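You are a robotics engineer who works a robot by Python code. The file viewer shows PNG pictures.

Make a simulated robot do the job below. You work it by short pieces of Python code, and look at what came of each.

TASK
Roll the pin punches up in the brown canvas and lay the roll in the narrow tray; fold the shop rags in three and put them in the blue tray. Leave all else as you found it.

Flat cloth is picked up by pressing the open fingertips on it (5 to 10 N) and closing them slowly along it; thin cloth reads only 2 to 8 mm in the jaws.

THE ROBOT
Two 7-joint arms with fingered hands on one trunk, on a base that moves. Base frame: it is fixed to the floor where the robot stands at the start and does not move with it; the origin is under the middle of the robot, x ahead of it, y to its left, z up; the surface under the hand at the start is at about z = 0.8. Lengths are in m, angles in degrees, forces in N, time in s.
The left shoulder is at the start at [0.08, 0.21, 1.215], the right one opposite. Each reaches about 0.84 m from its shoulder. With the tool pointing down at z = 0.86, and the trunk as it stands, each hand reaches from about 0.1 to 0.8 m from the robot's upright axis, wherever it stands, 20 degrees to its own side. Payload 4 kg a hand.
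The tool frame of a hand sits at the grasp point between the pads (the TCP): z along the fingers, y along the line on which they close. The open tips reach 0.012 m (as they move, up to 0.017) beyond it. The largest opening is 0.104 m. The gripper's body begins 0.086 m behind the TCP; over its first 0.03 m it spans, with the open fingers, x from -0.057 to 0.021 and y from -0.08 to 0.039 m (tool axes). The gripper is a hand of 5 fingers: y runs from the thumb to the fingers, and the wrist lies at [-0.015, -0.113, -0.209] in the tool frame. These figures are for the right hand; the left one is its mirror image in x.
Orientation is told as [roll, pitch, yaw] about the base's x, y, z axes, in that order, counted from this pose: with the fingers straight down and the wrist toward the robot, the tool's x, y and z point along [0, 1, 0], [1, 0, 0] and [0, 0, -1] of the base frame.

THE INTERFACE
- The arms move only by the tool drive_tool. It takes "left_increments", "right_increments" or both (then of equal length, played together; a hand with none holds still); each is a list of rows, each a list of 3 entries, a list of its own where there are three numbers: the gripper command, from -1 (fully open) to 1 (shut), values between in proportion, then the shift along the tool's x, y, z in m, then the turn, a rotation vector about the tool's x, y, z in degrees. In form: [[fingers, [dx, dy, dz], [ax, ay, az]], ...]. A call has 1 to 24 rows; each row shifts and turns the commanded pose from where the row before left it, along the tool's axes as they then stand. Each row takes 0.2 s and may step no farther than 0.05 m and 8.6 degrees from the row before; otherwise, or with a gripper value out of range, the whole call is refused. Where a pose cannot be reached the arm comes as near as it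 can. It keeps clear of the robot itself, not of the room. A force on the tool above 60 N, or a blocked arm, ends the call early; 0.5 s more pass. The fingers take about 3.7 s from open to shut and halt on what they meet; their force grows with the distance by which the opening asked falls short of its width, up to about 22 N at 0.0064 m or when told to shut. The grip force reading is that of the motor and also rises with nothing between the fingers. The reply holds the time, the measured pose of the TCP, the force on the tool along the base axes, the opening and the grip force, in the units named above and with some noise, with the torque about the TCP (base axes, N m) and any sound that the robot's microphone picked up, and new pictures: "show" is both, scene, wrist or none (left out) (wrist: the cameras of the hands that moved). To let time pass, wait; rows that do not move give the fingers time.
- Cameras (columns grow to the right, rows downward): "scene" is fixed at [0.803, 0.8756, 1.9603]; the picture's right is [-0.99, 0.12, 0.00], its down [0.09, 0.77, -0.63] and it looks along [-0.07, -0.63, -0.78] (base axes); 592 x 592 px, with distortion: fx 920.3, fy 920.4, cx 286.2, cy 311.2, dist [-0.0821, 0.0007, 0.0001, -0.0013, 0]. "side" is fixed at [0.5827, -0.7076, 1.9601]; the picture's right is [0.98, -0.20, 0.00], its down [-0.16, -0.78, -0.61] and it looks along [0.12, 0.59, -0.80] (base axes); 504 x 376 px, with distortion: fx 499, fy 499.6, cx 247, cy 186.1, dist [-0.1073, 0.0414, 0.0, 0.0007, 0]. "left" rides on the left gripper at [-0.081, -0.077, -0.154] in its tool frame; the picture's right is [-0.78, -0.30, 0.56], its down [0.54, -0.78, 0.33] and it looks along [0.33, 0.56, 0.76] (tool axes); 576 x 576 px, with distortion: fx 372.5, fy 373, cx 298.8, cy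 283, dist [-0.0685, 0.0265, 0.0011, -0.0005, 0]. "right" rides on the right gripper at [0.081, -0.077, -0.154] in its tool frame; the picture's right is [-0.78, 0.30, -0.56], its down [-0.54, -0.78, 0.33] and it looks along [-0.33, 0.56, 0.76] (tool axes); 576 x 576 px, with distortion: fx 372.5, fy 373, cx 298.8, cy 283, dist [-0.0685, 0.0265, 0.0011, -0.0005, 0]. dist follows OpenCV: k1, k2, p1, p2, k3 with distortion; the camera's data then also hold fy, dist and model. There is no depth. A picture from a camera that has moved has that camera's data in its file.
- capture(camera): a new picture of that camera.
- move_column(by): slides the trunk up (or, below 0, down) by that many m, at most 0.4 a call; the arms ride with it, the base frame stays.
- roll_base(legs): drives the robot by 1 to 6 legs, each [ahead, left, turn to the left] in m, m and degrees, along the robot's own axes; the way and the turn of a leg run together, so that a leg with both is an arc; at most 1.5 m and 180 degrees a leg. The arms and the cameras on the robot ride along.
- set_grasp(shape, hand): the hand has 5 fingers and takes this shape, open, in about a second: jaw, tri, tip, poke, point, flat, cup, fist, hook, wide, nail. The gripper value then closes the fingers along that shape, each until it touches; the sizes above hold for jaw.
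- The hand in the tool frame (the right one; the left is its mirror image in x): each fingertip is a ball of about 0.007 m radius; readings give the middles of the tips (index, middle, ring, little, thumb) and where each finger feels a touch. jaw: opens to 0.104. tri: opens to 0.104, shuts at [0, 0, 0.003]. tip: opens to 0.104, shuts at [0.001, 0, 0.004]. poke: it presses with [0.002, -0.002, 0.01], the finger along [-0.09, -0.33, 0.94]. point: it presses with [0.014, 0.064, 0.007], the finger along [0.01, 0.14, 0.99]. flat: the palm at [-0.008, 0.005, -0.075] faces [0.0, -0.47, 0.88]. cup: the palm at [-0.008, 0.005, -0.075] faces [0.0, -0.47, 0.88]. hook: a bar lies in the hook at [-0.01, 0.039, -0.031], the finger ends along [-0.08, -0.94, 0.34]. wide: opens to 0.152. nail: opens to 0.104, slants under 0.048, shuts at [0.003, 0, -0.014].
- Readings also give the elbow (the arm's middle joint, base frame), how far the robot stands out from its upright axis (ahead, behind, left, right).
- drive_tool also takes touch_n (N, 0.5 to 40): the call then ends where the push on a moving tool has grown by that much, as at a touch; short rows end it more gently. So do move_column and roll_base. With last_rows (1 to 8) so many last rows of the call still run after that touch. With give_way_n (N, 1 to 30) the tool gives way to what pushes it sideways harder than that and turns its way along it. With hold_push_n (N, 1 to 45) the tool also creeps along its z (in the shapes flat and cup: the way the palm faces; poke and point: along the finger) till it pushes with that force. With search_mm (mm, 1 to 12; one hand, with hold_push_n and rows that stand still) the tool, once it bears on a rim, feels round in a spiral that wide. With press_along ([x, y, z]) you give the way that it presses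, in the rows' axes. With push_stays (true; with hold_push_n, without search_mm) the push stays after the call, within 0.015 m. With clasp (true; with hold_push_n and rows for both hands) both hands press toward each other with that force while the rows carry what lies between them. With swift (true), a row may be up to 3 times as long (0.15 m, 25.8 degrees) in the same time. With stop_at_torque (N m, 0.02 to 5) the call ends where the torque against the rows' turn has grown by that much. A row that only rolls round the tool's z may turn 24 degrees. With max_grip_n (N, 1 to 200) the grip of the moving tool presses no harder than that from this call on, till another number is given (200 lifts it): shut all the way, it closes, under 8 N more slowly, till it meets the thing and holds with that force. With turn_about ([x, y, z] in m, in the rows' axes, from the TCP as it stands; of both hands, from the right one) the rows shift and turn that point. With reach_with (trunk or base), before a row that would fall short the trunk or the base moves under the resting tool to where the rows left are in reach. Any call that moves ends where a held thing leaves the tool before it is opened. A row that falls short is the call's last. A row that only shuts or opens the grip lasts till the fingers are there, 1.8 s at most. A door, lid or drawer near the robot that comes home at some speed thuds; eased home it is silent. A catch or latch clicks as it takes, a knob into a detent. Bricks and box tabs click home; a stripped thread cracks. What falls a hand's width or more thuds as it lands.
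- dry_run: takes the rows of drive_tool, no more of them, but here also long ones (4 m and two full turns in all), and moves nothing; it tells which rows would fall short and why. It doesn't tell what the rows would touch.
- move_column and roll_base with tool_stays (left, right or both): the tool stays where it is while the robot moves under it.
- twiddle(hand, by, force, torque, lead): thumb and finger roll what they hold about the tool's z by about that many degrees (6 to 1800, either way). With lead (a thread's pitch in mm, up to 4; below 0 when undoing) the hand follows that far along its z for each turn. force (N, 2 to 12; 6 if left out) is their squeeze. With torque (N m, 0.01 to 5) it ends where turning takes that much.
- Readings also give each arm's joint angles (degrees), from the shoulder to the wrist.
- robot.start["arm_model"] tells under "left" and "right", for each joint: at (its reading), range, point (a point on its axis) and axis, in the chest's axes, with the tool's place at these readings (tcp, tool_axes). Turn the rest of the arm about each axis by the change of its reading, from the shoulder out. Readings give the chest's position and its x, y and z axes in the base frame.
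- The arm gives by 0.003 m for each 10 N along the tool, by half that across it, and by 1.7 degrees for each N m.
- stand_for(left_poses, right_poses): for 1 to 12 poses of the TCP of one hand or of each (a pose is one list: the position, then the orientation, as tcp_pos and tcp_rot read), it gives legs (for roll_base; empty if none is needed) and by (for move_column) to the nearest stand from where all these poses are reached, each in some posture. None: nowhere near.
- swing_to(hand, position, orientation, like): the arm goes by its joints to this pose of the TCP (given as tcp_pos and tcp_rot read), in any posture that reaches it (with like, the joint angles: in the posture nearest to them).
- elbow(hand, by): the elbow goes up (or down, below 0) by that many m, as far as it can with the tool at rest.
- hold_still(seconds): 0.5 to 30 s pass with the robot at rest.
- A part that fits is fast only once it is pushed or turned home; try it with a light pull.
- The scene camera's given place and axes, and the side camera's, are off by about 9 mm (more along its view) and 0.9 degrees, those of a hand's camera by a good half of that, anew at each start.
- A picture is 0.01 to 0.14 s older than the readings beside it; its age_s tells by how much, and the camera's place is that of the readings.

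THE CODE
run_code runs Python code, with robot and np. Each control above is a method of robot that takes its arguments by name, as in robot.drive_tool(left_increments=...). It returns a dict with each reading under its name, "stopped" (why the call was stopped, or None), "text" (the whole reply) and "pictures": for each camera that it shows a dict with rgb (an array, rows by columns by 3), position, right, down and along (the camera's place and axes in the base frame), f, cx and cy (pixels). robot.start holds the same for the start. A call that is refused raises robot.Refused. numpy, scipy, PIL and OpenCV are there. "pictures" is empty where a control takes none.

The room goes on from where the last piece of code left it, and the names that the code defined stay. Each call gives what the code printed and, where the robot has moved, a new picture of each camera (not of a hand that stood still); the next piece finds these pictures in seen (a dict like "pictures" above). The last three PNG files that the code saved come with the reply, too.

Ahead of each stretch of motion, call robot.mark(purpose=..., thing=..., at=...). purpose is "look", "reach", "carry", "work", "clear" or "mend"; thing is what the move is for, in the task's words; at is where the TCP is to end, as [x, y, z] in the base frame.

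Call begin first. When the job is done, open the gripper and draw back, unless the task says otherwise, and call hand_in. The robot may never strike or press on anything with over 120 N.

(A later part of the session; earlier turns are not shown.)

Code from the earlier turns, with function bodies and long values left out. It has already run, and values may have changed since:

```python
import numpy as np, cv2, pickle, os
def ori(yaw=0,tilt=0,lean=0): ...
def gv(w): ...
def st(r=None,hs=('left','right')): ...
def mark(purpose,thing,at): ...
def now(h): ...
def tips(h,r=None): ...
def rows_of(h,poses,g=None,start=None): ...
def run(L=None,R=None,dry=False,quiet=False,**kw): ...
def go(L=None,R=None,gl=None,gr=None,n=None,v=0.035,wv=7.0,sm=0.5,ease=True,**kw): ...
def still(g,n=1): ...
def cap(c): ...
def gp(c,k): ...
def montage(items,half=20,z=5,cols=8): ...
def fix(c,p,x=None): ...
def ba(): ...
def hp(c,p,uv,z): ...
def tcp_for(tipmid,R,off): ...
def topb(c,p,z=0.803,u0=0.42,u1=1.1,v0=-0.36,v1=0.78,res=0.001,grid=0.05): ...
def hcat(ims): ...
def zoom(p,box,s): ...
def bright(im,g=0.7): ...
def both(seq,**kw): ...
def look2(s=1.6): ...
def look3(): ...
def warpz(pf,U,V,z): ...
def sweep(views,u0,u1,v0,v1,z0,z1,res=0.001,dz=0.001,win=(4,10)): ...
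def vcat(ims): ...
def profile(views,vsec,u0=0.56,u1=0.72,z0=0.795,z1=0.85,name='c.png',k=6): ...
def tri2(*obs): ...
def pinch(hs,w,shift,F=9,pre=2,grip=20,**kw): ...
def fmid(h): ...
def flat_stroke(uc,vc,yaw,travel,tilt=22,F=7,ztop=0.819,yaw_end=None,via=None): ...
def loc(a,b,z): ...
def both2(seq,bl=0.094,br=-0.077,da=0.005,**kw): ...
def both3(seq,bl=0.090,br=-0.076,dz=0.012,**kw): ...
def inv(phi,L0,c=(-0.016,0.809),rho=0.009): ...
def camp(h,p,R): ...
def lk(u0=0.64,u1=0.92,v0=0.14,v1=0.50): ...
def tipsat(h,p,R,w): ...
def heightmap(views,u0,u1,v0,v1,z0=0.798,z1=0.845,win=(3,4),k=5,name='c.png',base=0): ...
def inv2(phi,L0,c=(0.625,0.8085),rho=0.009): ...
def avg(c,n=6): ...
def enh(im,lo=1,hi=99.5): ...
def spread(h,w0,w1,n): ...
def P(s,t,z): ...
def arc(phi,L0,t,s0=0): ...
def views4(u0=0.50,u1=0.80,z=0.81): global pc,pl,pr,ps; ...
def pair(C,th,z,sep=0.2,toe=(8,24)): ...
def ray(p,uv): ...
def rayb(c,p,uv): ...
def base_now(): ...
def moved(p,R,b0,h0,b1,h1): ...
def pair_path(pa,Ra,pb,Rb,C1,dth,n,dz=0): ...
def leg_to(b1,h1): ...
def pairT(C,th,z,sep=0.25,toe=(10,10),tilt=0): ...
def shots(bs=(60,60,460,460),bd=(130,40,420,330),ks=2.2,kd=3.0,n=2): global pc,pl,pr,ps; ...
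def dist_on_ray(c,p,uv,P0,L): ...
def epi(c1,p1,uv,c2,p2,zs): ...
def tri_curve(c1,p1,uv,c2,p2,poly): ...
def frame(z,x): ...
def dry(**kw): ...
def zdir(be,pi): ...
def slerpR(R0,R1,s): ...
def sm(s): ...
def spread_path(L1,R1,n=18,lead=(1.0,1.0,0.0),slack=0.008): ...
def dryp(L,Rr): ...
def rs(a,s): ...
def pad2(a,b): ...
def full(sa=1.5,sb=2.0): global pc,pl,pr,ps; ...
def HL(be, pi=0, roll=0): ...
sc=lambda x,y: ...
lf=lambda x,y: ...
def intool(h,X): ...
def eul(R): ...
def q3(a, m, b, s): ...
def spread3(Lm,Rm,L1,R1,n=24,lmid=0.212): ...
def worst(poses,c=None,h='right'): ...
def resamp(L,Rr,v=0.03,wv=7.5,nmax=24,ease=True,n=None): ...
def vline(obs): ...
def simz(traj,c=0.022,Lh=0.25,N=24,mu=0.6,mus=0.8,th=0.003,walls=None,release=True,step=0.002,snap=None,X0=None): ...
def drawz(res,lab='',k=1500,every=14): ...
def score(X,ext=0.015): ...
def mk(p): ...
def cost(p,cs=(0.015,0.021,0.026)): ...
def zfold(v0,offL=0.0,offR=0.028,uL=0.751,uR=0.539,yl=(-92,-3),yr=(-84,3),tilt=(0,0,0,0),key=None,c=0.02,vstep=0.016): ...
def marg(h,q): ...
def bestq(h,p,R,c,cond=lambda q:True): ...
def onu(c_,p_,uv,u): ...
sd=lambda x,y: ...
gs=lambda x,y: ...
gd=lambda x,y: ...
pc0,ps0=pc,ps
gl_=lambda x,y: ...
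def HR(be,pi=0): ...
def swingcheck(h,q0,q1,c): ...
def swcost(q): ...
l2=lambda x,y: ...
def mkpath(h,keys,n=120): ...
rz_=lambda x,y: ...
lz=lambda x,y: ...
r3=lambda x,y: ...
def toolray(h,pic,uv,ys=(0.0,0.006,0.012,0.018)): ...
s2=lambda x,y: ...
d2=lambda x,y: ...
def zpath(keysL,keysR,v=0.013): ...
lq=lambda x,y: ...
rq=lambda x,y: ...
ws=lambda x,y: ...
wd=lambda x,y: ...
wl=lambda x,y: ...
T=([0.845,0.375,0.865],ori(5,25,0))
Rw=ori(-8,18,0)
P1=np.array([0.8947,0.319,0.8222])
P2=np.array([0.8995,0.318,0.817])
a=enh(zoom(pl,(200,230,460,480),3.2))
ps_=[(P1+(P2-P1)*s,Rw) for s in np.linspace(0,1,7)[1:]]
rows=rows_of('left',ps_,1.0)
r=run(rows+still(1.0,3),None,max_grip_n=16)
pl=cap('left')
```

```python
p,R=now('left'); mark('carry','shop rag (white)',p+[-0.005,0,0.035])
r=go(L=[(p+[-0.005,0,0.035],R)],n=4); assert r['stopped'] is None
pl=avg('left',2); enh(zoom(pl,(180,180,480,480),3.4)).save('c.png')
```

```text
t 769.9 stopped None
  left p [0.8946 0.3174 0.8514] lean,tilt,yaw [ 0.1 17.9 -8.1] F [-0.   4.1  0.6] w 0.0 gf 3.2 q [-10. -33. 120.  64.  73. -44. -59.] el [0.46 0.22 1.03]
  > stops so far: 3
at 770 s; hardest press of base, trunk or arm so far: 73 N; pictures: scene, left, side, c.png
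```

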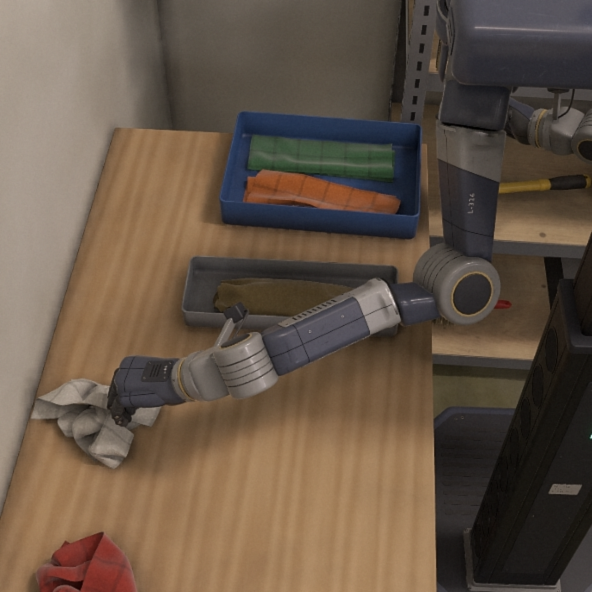

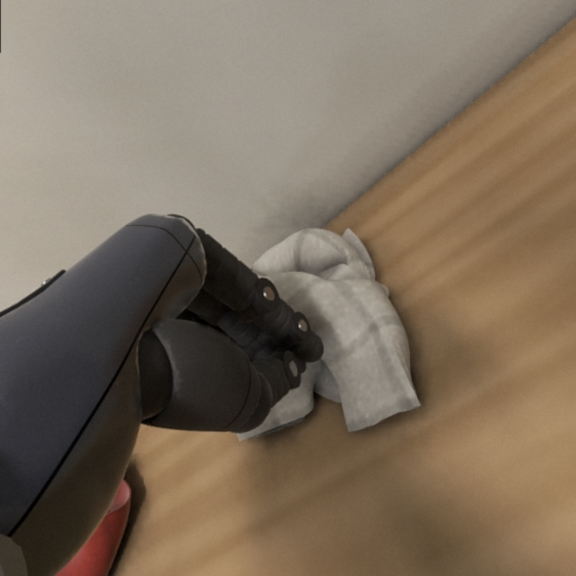

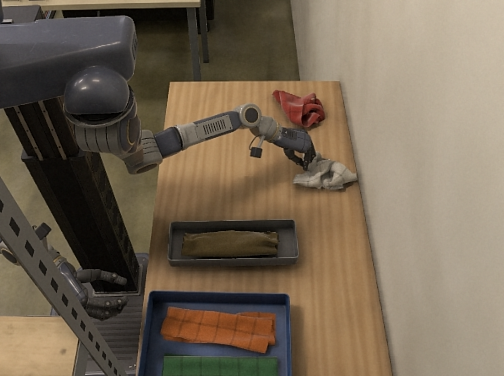

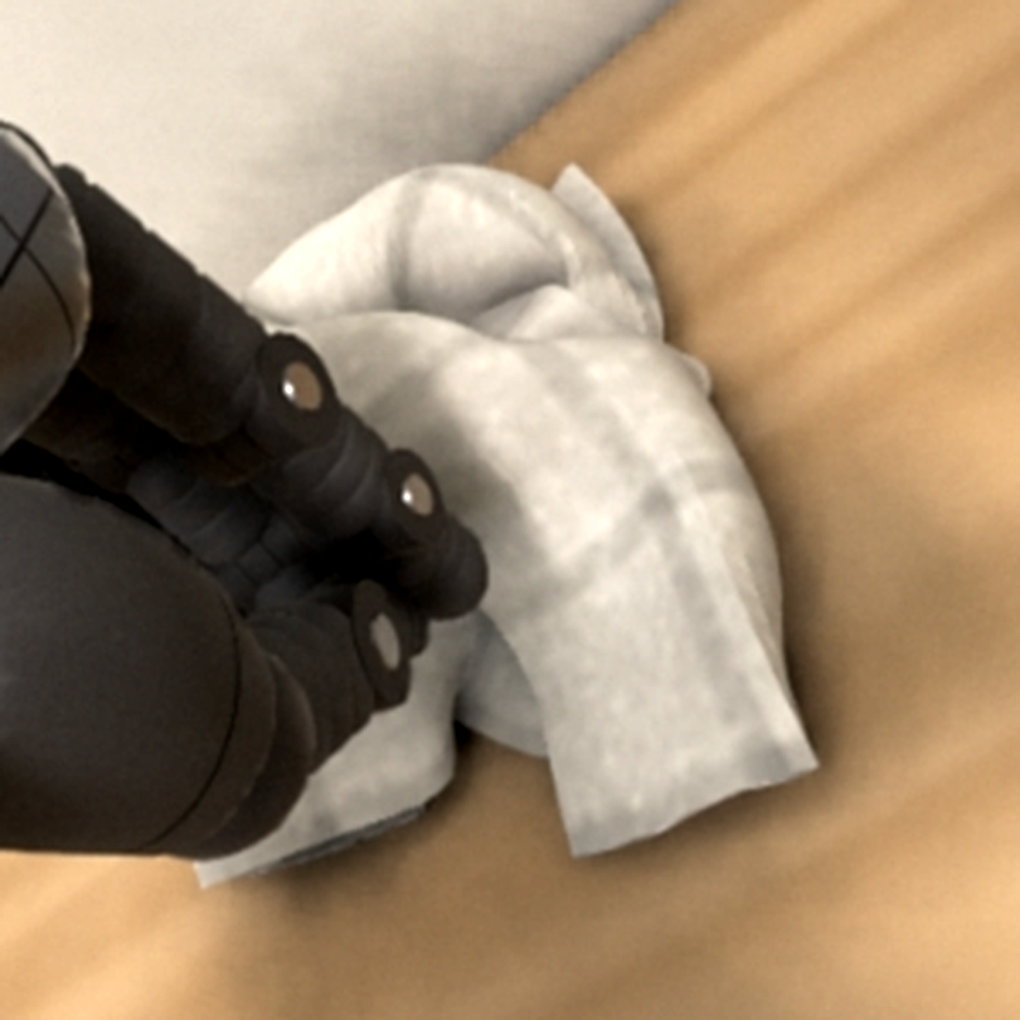

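```python
T=([0.88,0.305,0.885],ori(80,0,0)); d=dry(L=[T]); print(d)
if d=='OK':
    mark('mend','shop rag (white)',T[0])
    r=go(L=[([0.885,0.31,0.885],ori(20,12,0)),T],gl=gv(0.03),wv=8); assert r['stopped'] is None
    pl=avg('left',2); pc=avg('scene',4); ps=avg('side',3)
    hcat([enh(zoom(pl,(230,230,576,576),2.6)),enh(zoom(pc,(85,360,185,470),8))]).save('c.png')
```

```text
OK
t 773.0 stopped None
  left p [0.8796 0.3046 0.8846] lean,tilt,yaw [-0.2 -0.  80.3] F [1.9 2.5 0.7] w 0.0321 gf 0.1 q [-40. -38. 125.  73.  -6. -89.  79.] el [0.55 0.21 1.05]
  > stops so far: 3
at 773 s; hardest press of base, trunk or arm so far: 73 N; pictures: scene, left, side, c.png
```

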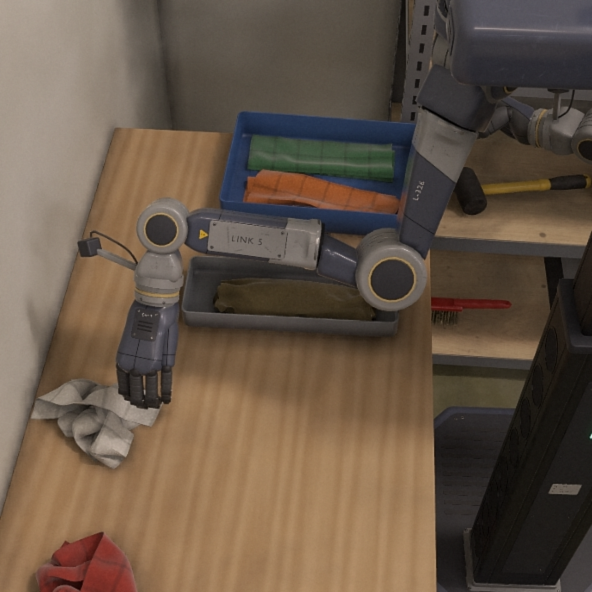

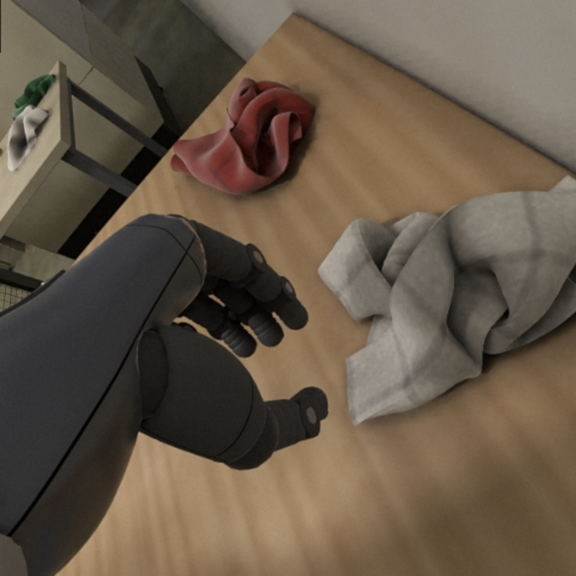

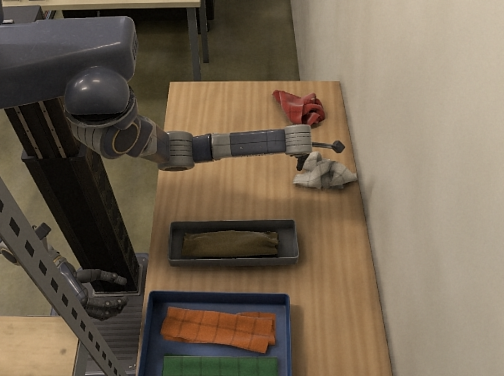

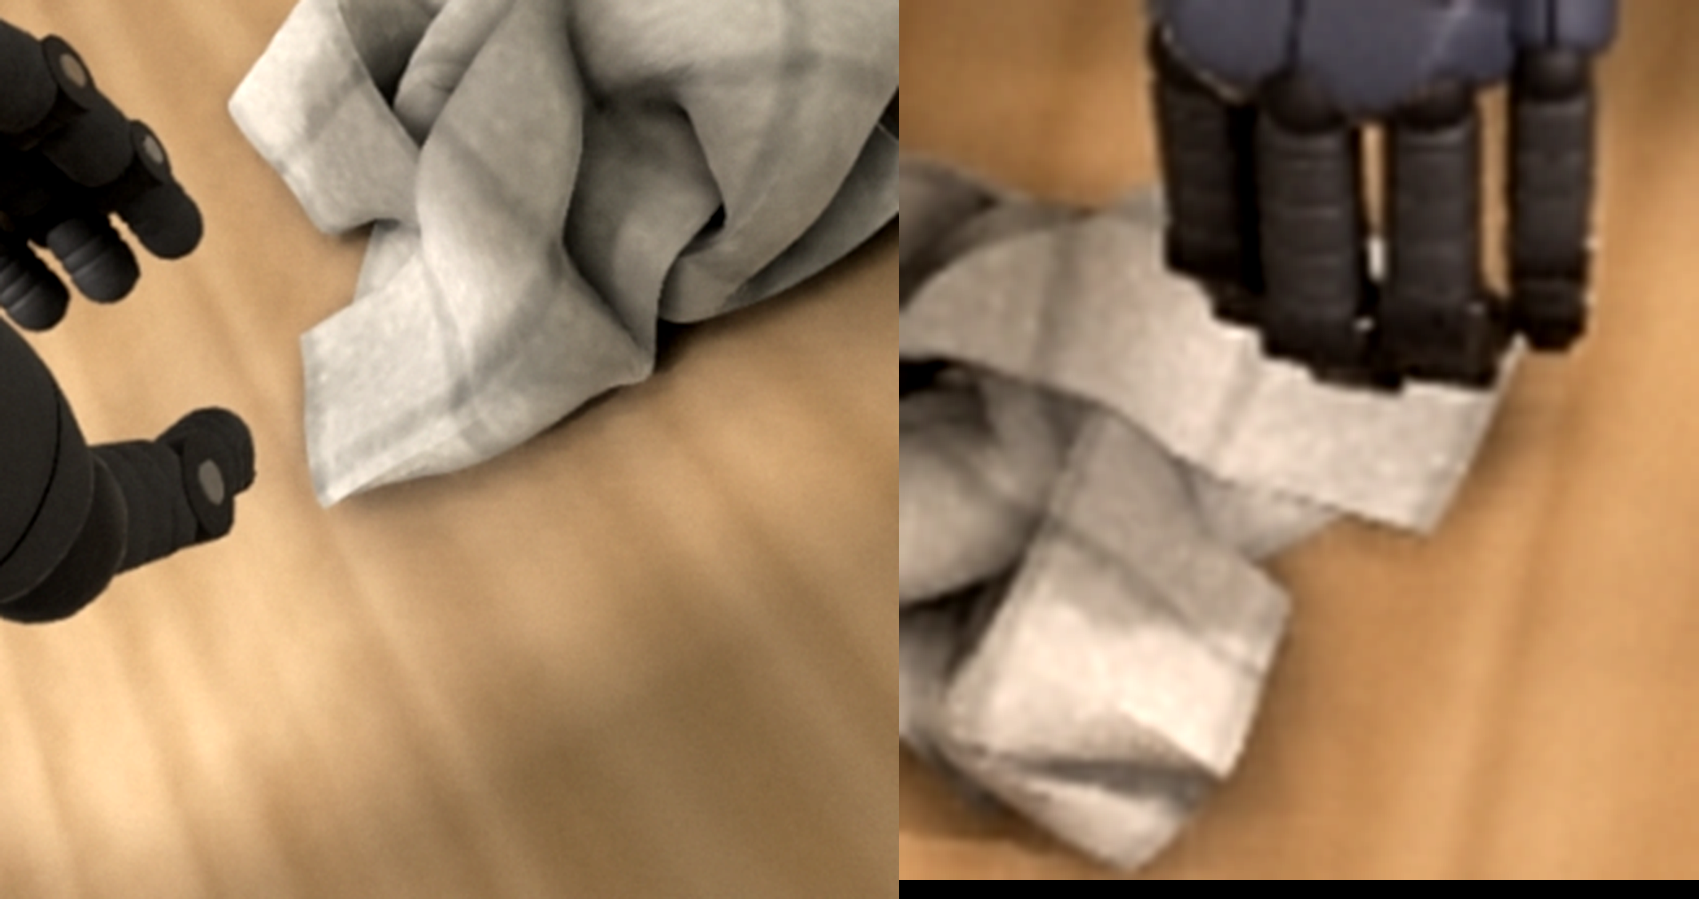

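```python
import inspect
st()
full()
```

```text
t 773.0 stopped None
  left p [0.8796 0.3046 0.8846] lean,tilt,yaw [-0.2 -0.  80.3] F [1.9 2.5 0.7] w 0.0321 gf 0.1 q [-40. -38. 125.  73.  -6. -89.  79.] el [0.55 0.21 1.05]
  right p [ 0.4511 -0.1396  0.9989] lean,tilt,yaw [ 68.1   0.1 -80.2] F [-0.9  3.5  3. ] w 0.0289 gf 0.1 q [-86.  -9.  24. 107.  -4. -26.  84.] el [-0.03  0.07  1.  ]
  > stops so far: 3
at 773 s; hardest press of base, trunk or arm so far: 73 N; pictures: a.png, b.png
```

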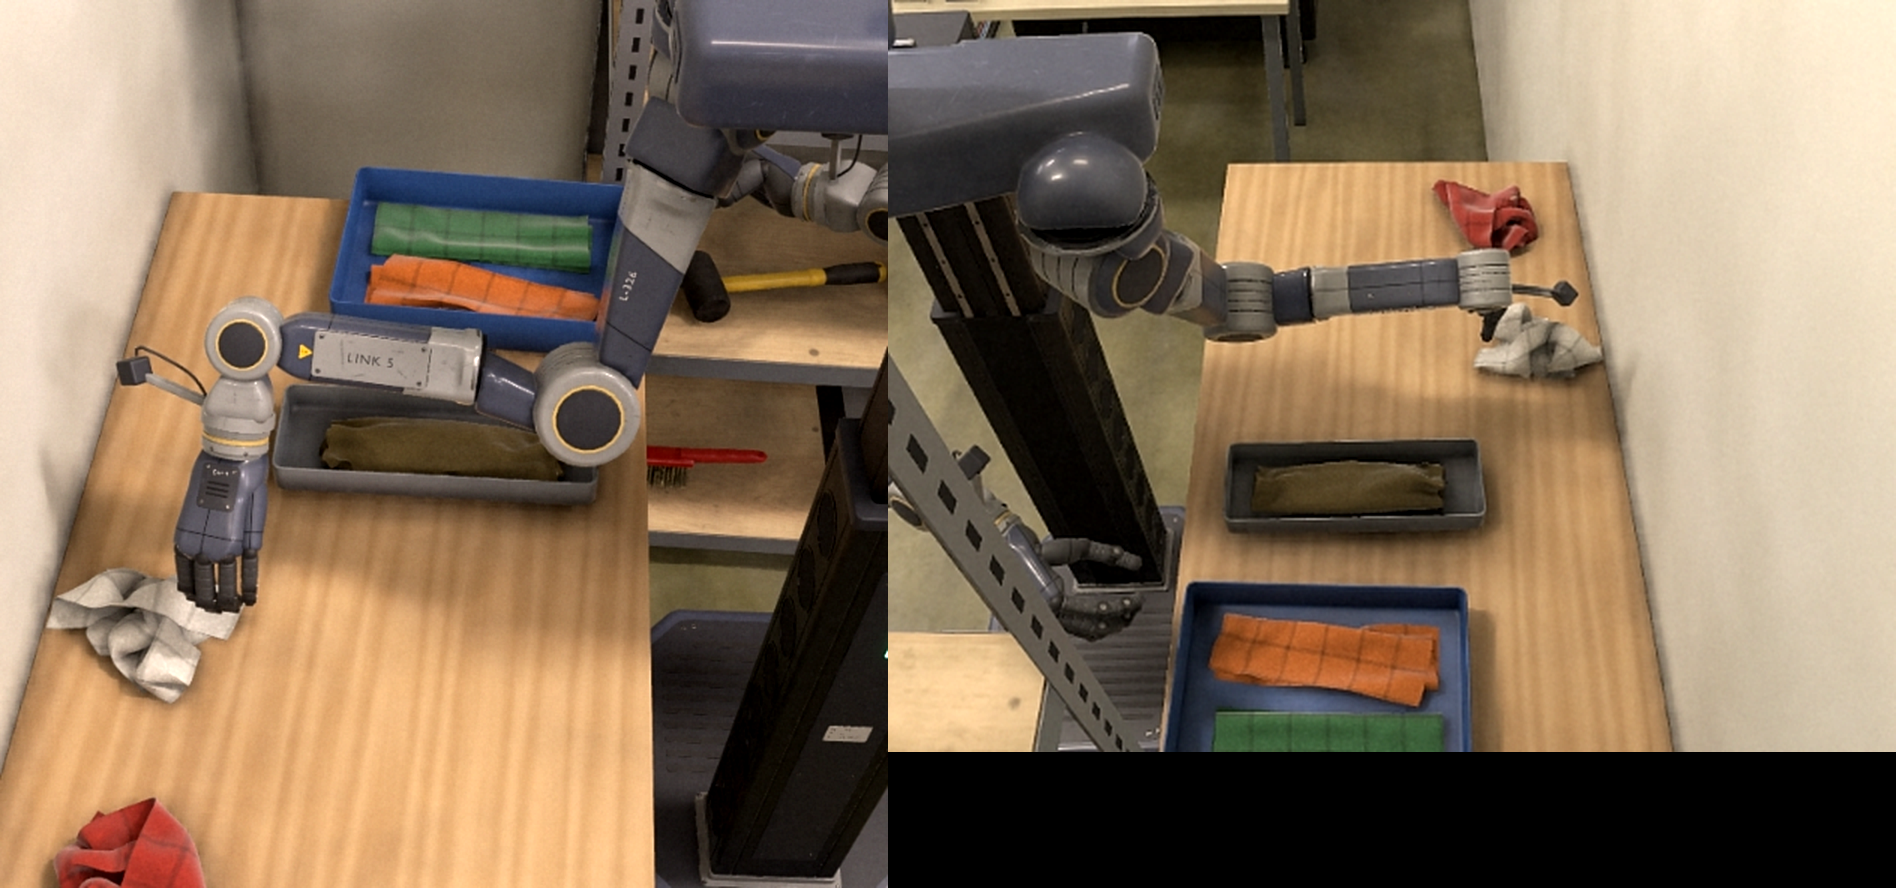

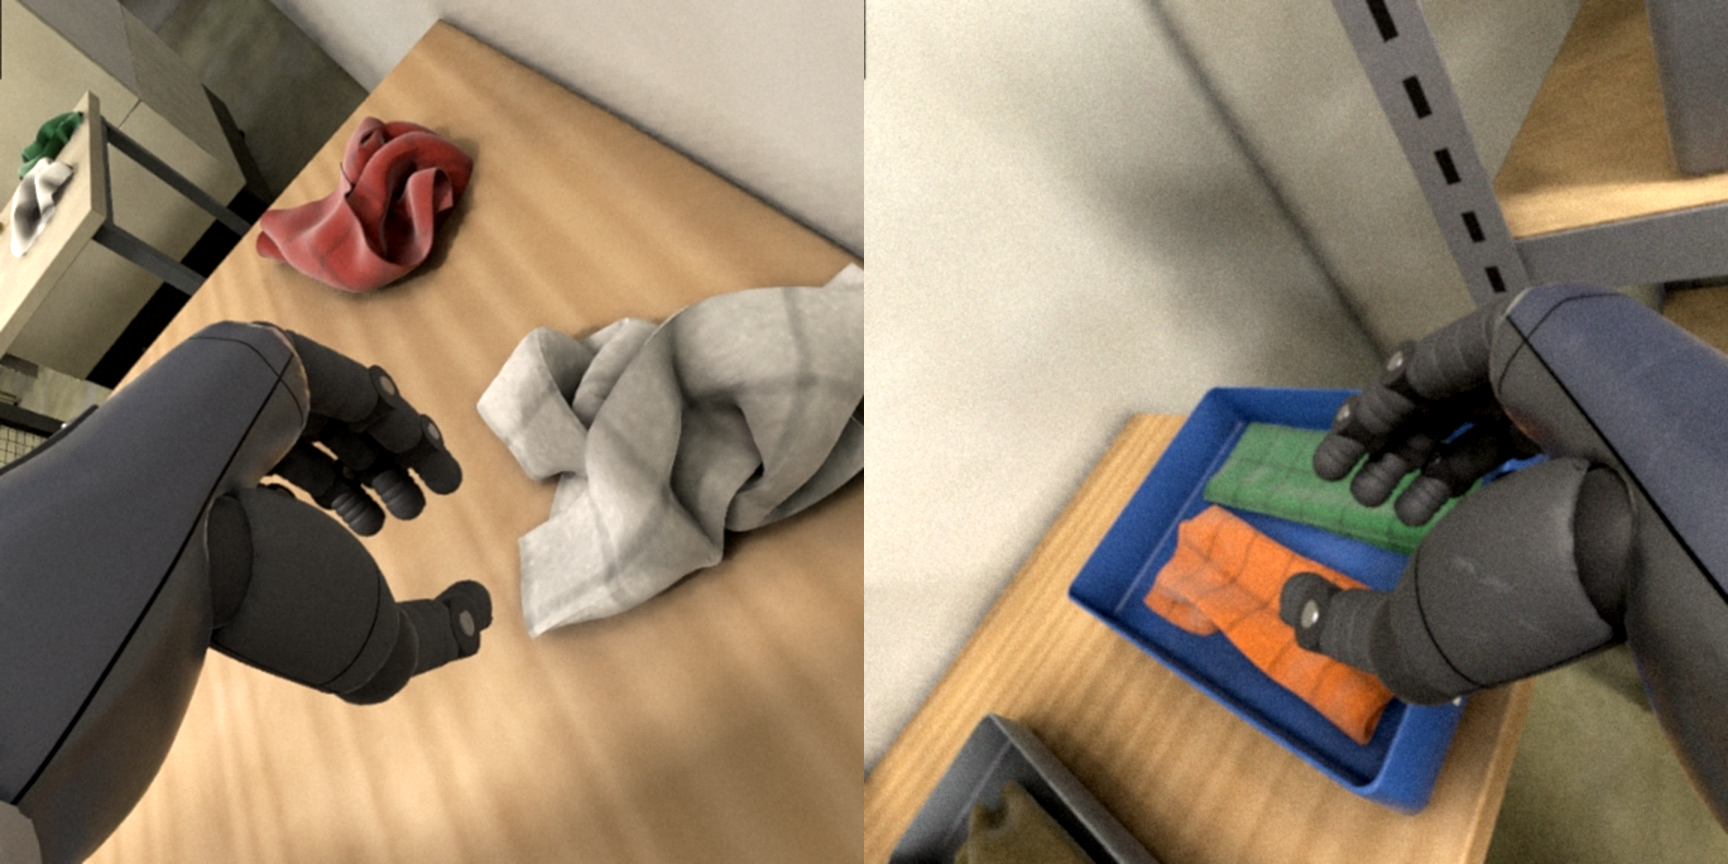

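```python
pl=avg('left',8); pc=avg('scene',8); ps=avg('side',8)
enh(zoom(pl,(300,160,576,440),5)).save('a.png')
hcat([enh(zoom(pc,(20,360,180,480),7)),enh(zoom(ps,(280,140,370,200),10))]).save('b.png')
print(tri2(('left',pl,(346,360)),('scene',pc,(150.8,426.7))))
print(tri2(('left',pl,(356,425)),('scene',pc,(163,402))))
```

```text
(array([0.8767, 0.326 , 0.8022]), [0.0003, 0.0003])
(array([0.8627, 0.2851, 0.8086]), [0.0016, 0.0016])
at 773 s; hardest press of base, trunk or arm so far: 73 N; pictures: a.png
```

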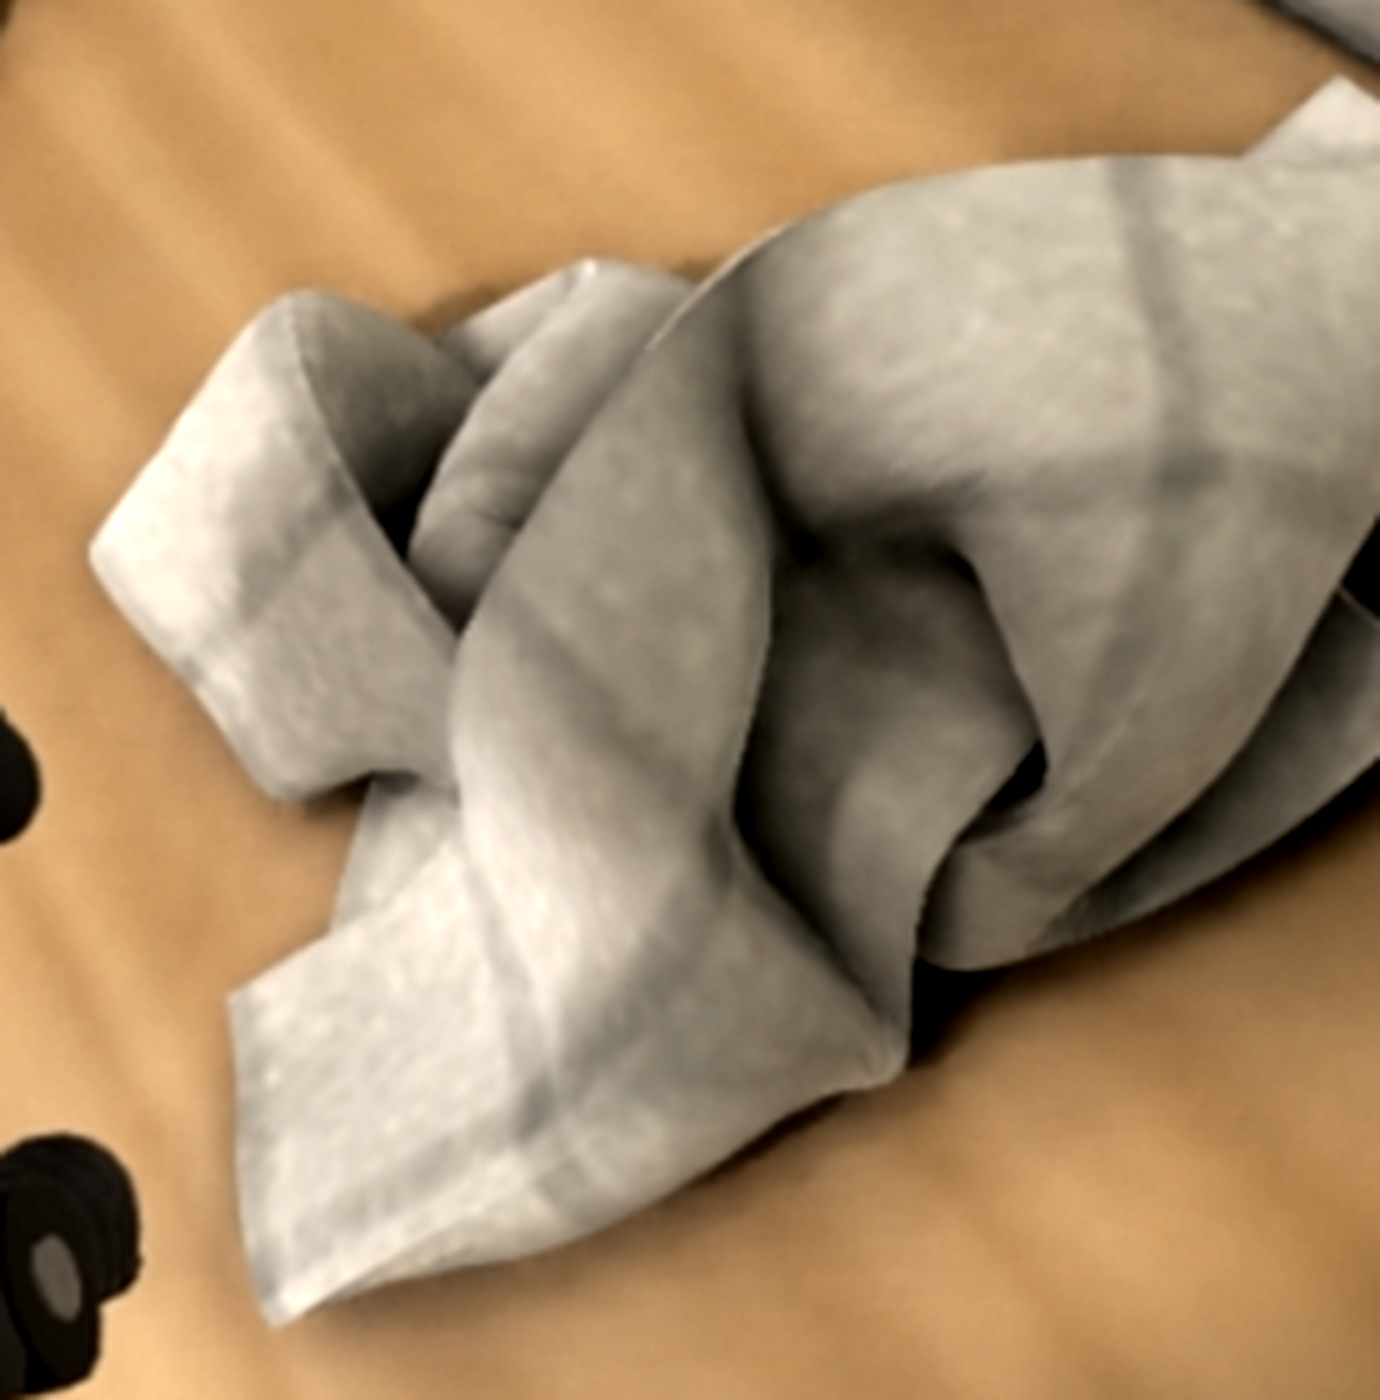

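```python
enh(zoom(pc,(20,360,180,480),8)).save('c.png'); enh(zoom(ps,(280,140,370,200),12)).save('d.png')
def lp(x,y): return (300+x/5,160+y/5)
for nm,xy in dict(endP=(230,997),endM=(272,1322),edge1=(455,830),X=(535,1105),edgeArch=(462,640),lobeM=(900,1075),under=(370,785),under2=(333,930)).items():
    print(nm,[hp('left',pl,lp(*xy),z).round(3).tolist() for z in (0.804,0.815,0.83)])
```

```text
endP [[0.877, 0.325, 0.804], [0.881, 0.32, 0.815], [0.885, 0.314, 0.83]]
endM [[0.859, 0.287, 0.804], [0.863, 0.283, 0.815], [0.869, 0.279, 0.83]]
edge1 [[0.916, 0.323, 0.804], [0.918, 0.318, 0.815], [0.92, 0.312, 0.83]]
X [[0.903, 0.288, 0.804], [0.906, 0.285, 0.815], [0.909, 0.281, 0.83]]
edgeArch [[0.933, 0.344, 0.804], [0.934, 0.338, 0.815], [0.935, 0.33, 0.83]]
lobeM [[0.94, 0.266, 0.804], [0.94, 0.264, 0.815], [0.941, 0.261, 0.83]]
under [[0.911, 0.336, 0.804], [0.912, 0.331, 0.815], [0.915, 0.323, 0.83]]
under2 [[0.895, 0.323, 0.804], [0.897, 0.318, 0.815], [0.901, 0.312, 0.83]]
at 773 s; hardest press of base, trunk or arm so far: 73 N; pictures: c.png, d.png
```

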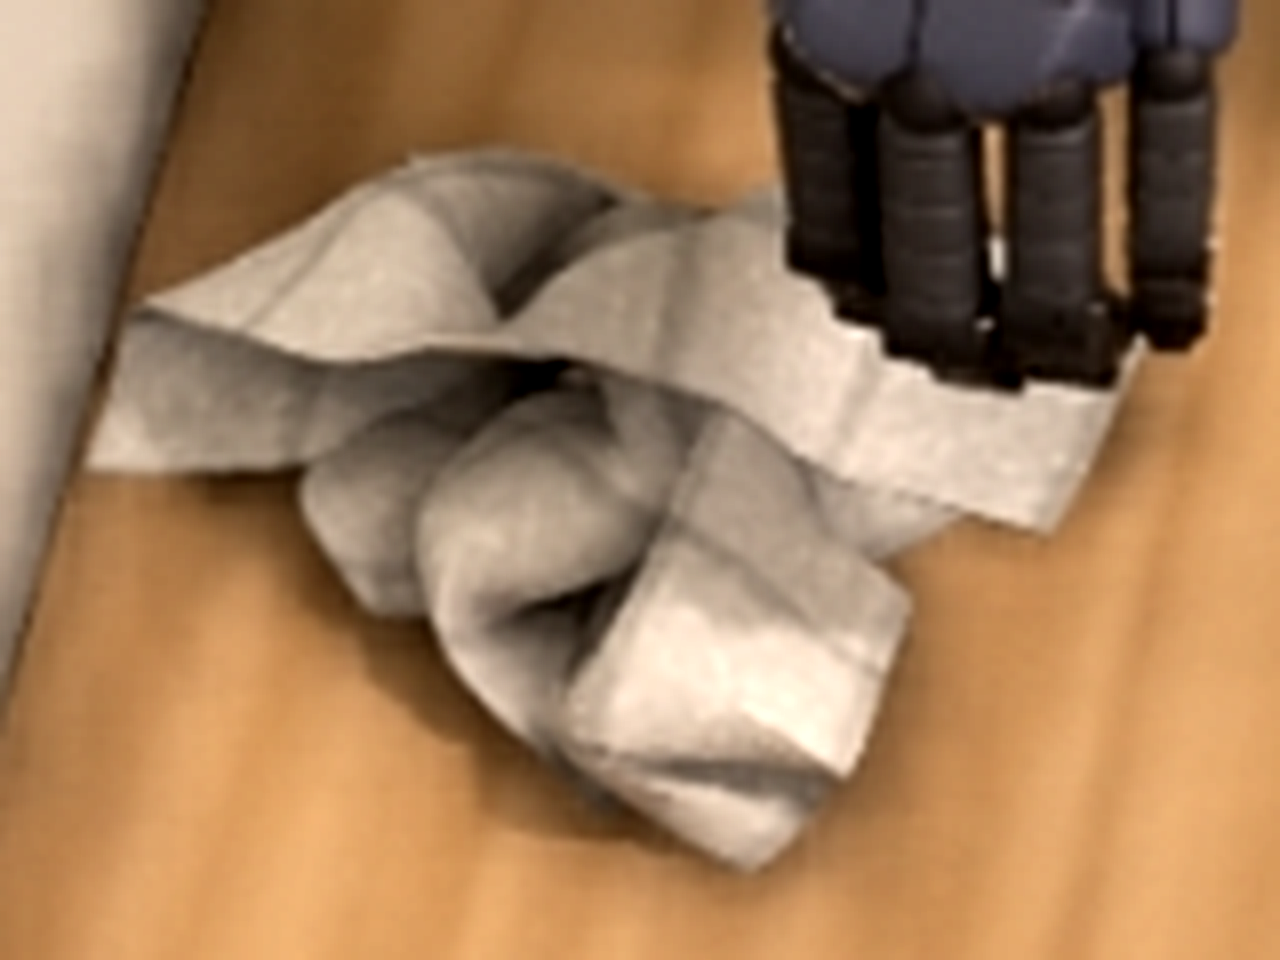

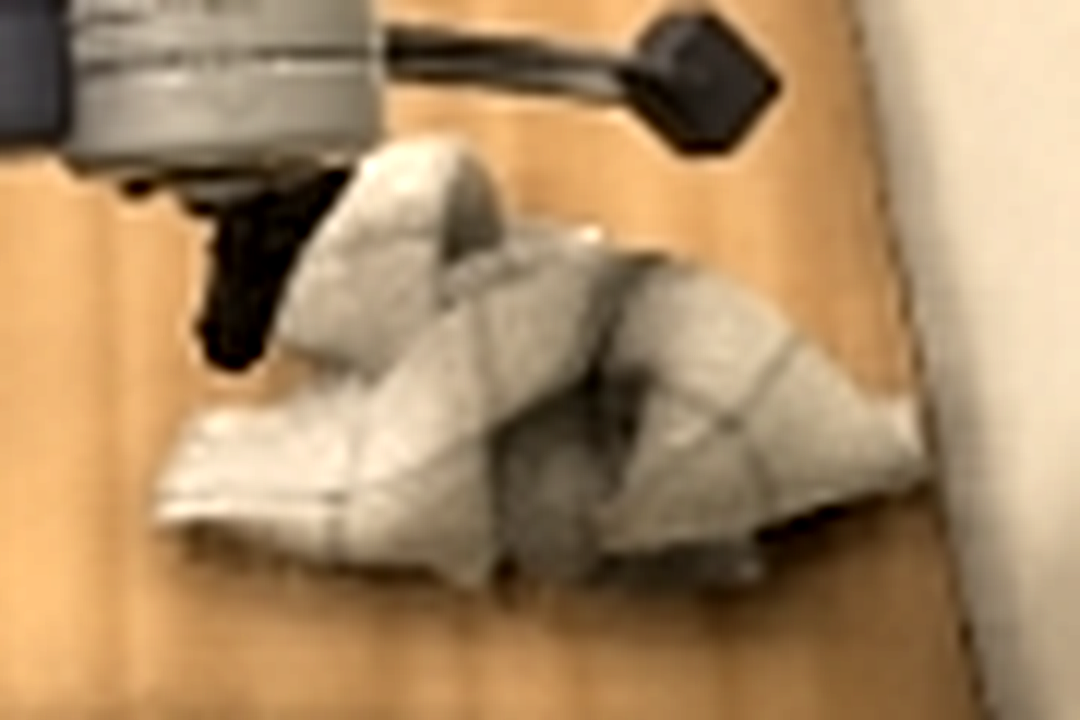

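```python
sp=lambda x,y:(20+x/8,360+y/8); dp=lambda x,y:(280+x/12,140+y/12)
P={}
P['A']=tri2(('left',pl,lp(230,997)),('scene',pc,sp(1050,532)),('side',ps,dp(205,412)))
P['B']=tri2(('left',pl,lp(455,830)),('scene',pc,sp(825,475)),('side',ps,dp(352,400)))
P['C']=tri2(('left',pl,lp(485,590)),('scene',pc,sp(655,380)),('side',ps,dp(470,305)))
P['D']=tri2(('left',pl,lp(735,260)),('scene',pc,sp(455,345)),('side',ps,dp(630,260)))
P['E']=tri2(('left',pl,lp(1130,158)),('scene',pc,sp(240,330)),('side',ps,dp(800,340)))
P['F']=tri2(('scene',pc,sp(145,300)),('side',ps,dp(925,465)))
P['G']=tri2(('left',pl,lp(1340,75)),('scene',pc,sp(90,468)),('side',ps,dp(905,400)))
P['M']=tri2(('left',pl,lp(272,1322)),('side',ps,dp(158,515)))
P['X']=tri2(('left',pl,lp(535,1105)),('side',ps,dp(338,495)))
prev=None
for k,(X,e) in P.items():
    print(k,X.round(4),e, None if prev is None else np.linalg.norm(X-prev).round(4)); prev=X
im=zoom(pl,(330,300,430,440),10); enh(im,0.5,99.9).save('a.png')
```

```text
A [0.8778 0.3247 0.8007] [0.0023, 0.0011, 0.003] None
B [0.9171 0.3204 0.8085] [0.0009, 0.0013, 0.0015] 0.0402
C [0.9424 0.3237 0.8431] [0.0025, 0.0016, 0.0025] 0.043
D [0.9807 0.3264 0.8556] [0.0044, 0.0028, 0.0023] 0.0404
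E [1.023  0.3151 0.8374] [0.0026, 0.001, 0.0023] 0.0473
F [1.0538 0.2924 0.8114] [0.0015, 0.0015] 0.0463
G [1.0574 0.3241 0.8008] [0.002, 0.0006, 0.0019] 0.0336
M [0.8631 0.283  0.8123] [0.0015, 0.0015] 0.1989
X [0.9069 0.2836 0.8174] [0.0011, 0.0011] 0.0441
at 773 s; hardest press of base, trunk or arm so far: 73 N; pictures: a.png
```

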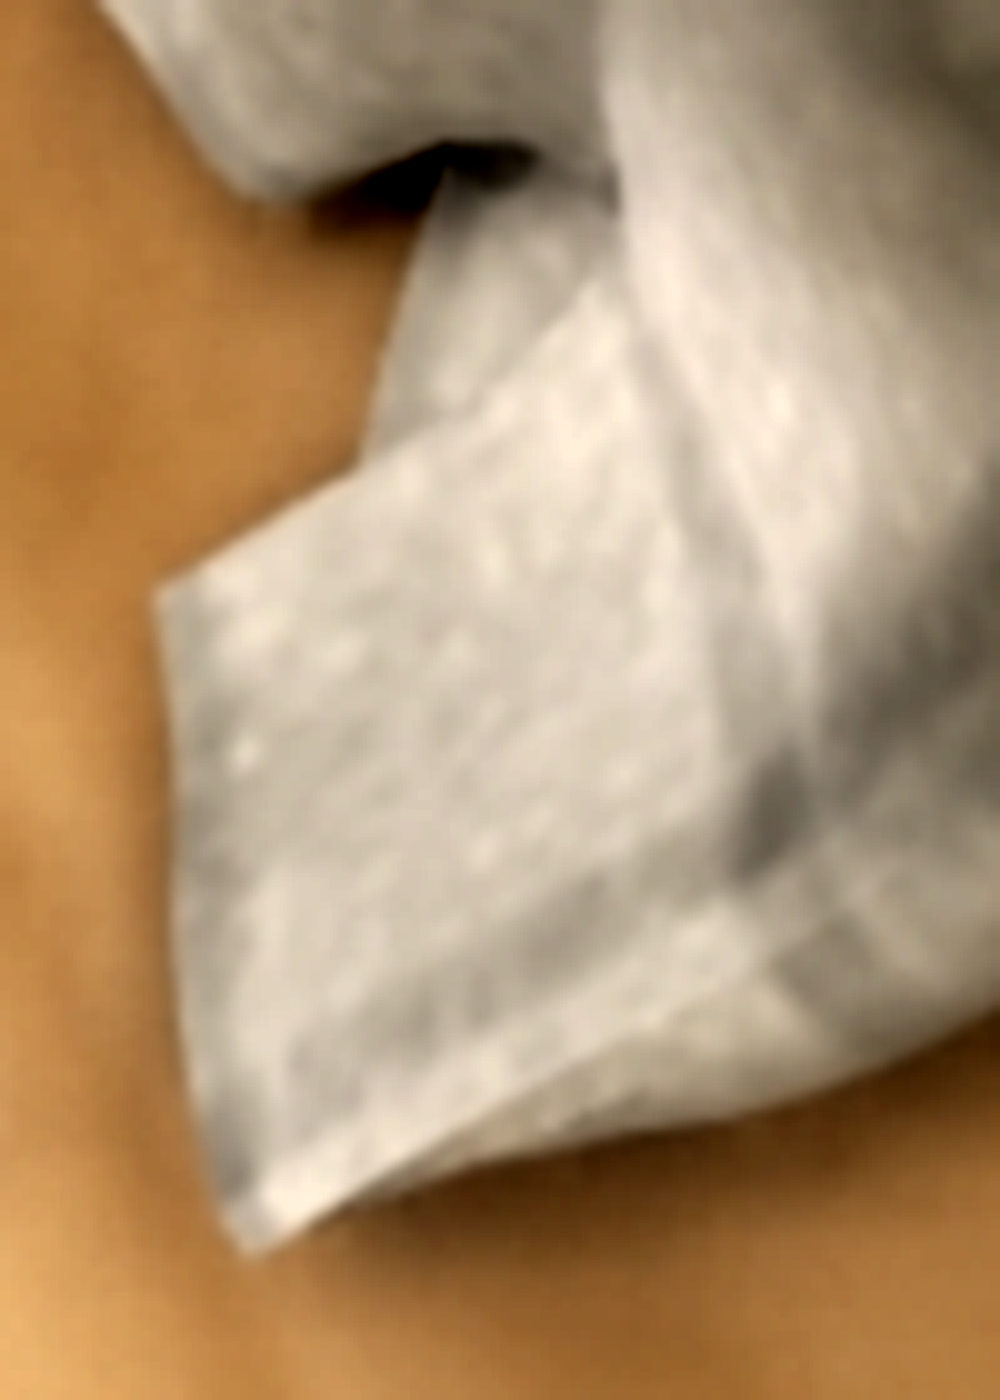

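```python
p,R=now('left'); T=np.array(tips('left')); print(T.round(4)); Tt=(T-p)@R; print(Tt.round(4))
for le in (-4,0,4):
    Rn=ori(78,0,le); print(le,(Tt@Rn.T+np.array([0.883,0.309,0.812])).round(4).tolist())
print(dry(L=[([0.883,0.309,0.82],ori(78,0,0))]))
```

```text
[[0.8895 0.3246 0.8803]
 [0.8726 0.3278 0.8806]
 [0.8558 0.3314 0.8842]
 [0.8417 0.3363 0.8972]
 [0.8755 0.2819 0.882 ]]
[[-0.0064  0.0214  0.0043]
 [ 0.0108  0.0217  0.004 ]
 [ 0.028   0.0224  0.0003]
 [ 0.0427  0.0249 -0.0127]
 [ 0.0002 -0.0231  0.0026]]
-4 [[0.894, 0.3285, 0.8082], [0.8772, 0.3324, 0.8073], [0.8604, 0.3367, 0.8097], [0.8456, 0.3424, 0.8217], [0.8782, 0.2864, 0.8094]]
0 [[0.8937, 0.3286, 0.8077], [0.8769, 0.3325, 0.808], [0.8603, 0.3367, 0.8117], [0.8464, 0.3422, 0.8247], [0.878, 0.2864, 0.8094]]
4 [[0.8934, 0.3287, 0.8073], [0.8767, 0.3325, 0.8088], [0.8603, 0.3367, 0.8137], [0.8474, 0.342, 0.8276], [0.8778, 0.2865, 0.8094]]
OK
at 773 s; hardest press of base, trunk or arm so far: 73 N; pictures: scene, side
```

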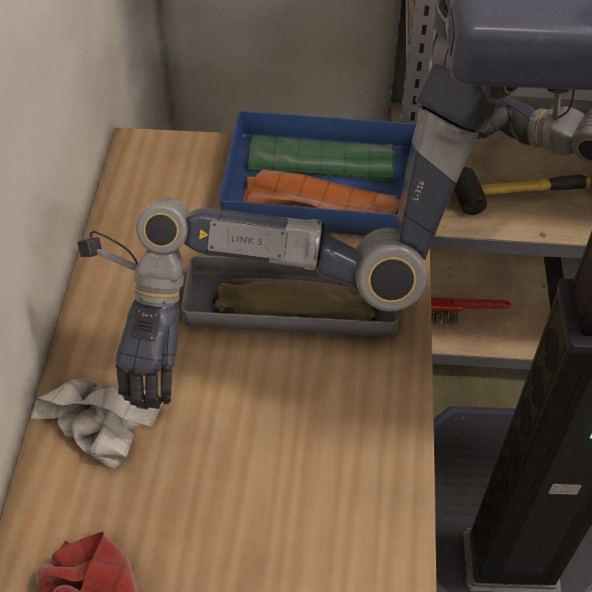

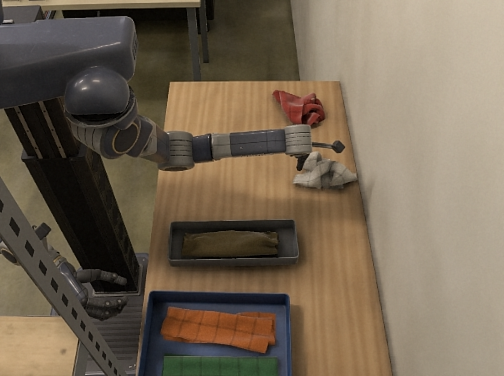

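```python
mark('reach','white shop rag',[0.882,0.310,0.815])
r=go(L=[([0.882,0.310,0.8175],ori(78,0,2))],gl=gv(0.027),v=0.025); assert r['stopped'] is None
pl=avg('left',4); pc=avg('scene',4)
print(np.array(tips('left')).round(4))
enh(zoom(pl,(200,200,480,480),4)).save('a.png'); enh(zoom(pc,(80,360,200,460),8)).save('b.png')
```

```text
t 774.3 stopped None
  left p [0.8815 0.3107 0.8179] lean,tilt,yaw [ 2.2 -0.1 77.8] F [ 0.7 -0.3  3. ] w 0.0275 gf 0.1 q [-41. -37. 122.  61.  -7. -78.  81.] el [0.55 0.2  1.04]
  > stops so far: 3
[[0.8912 0.3296 0.8137]
 [0.8755 0.3333 0.8151]
 [0.8589 0.3381 0.8186]
 [0.8446 0.3414 0.8321]
 [0.8771 0.2902 0.8154]]
at 774 s; hardest press of base, trunk or arm so far: 73 N; pictures: scene, left, side, a.png, b.png
```

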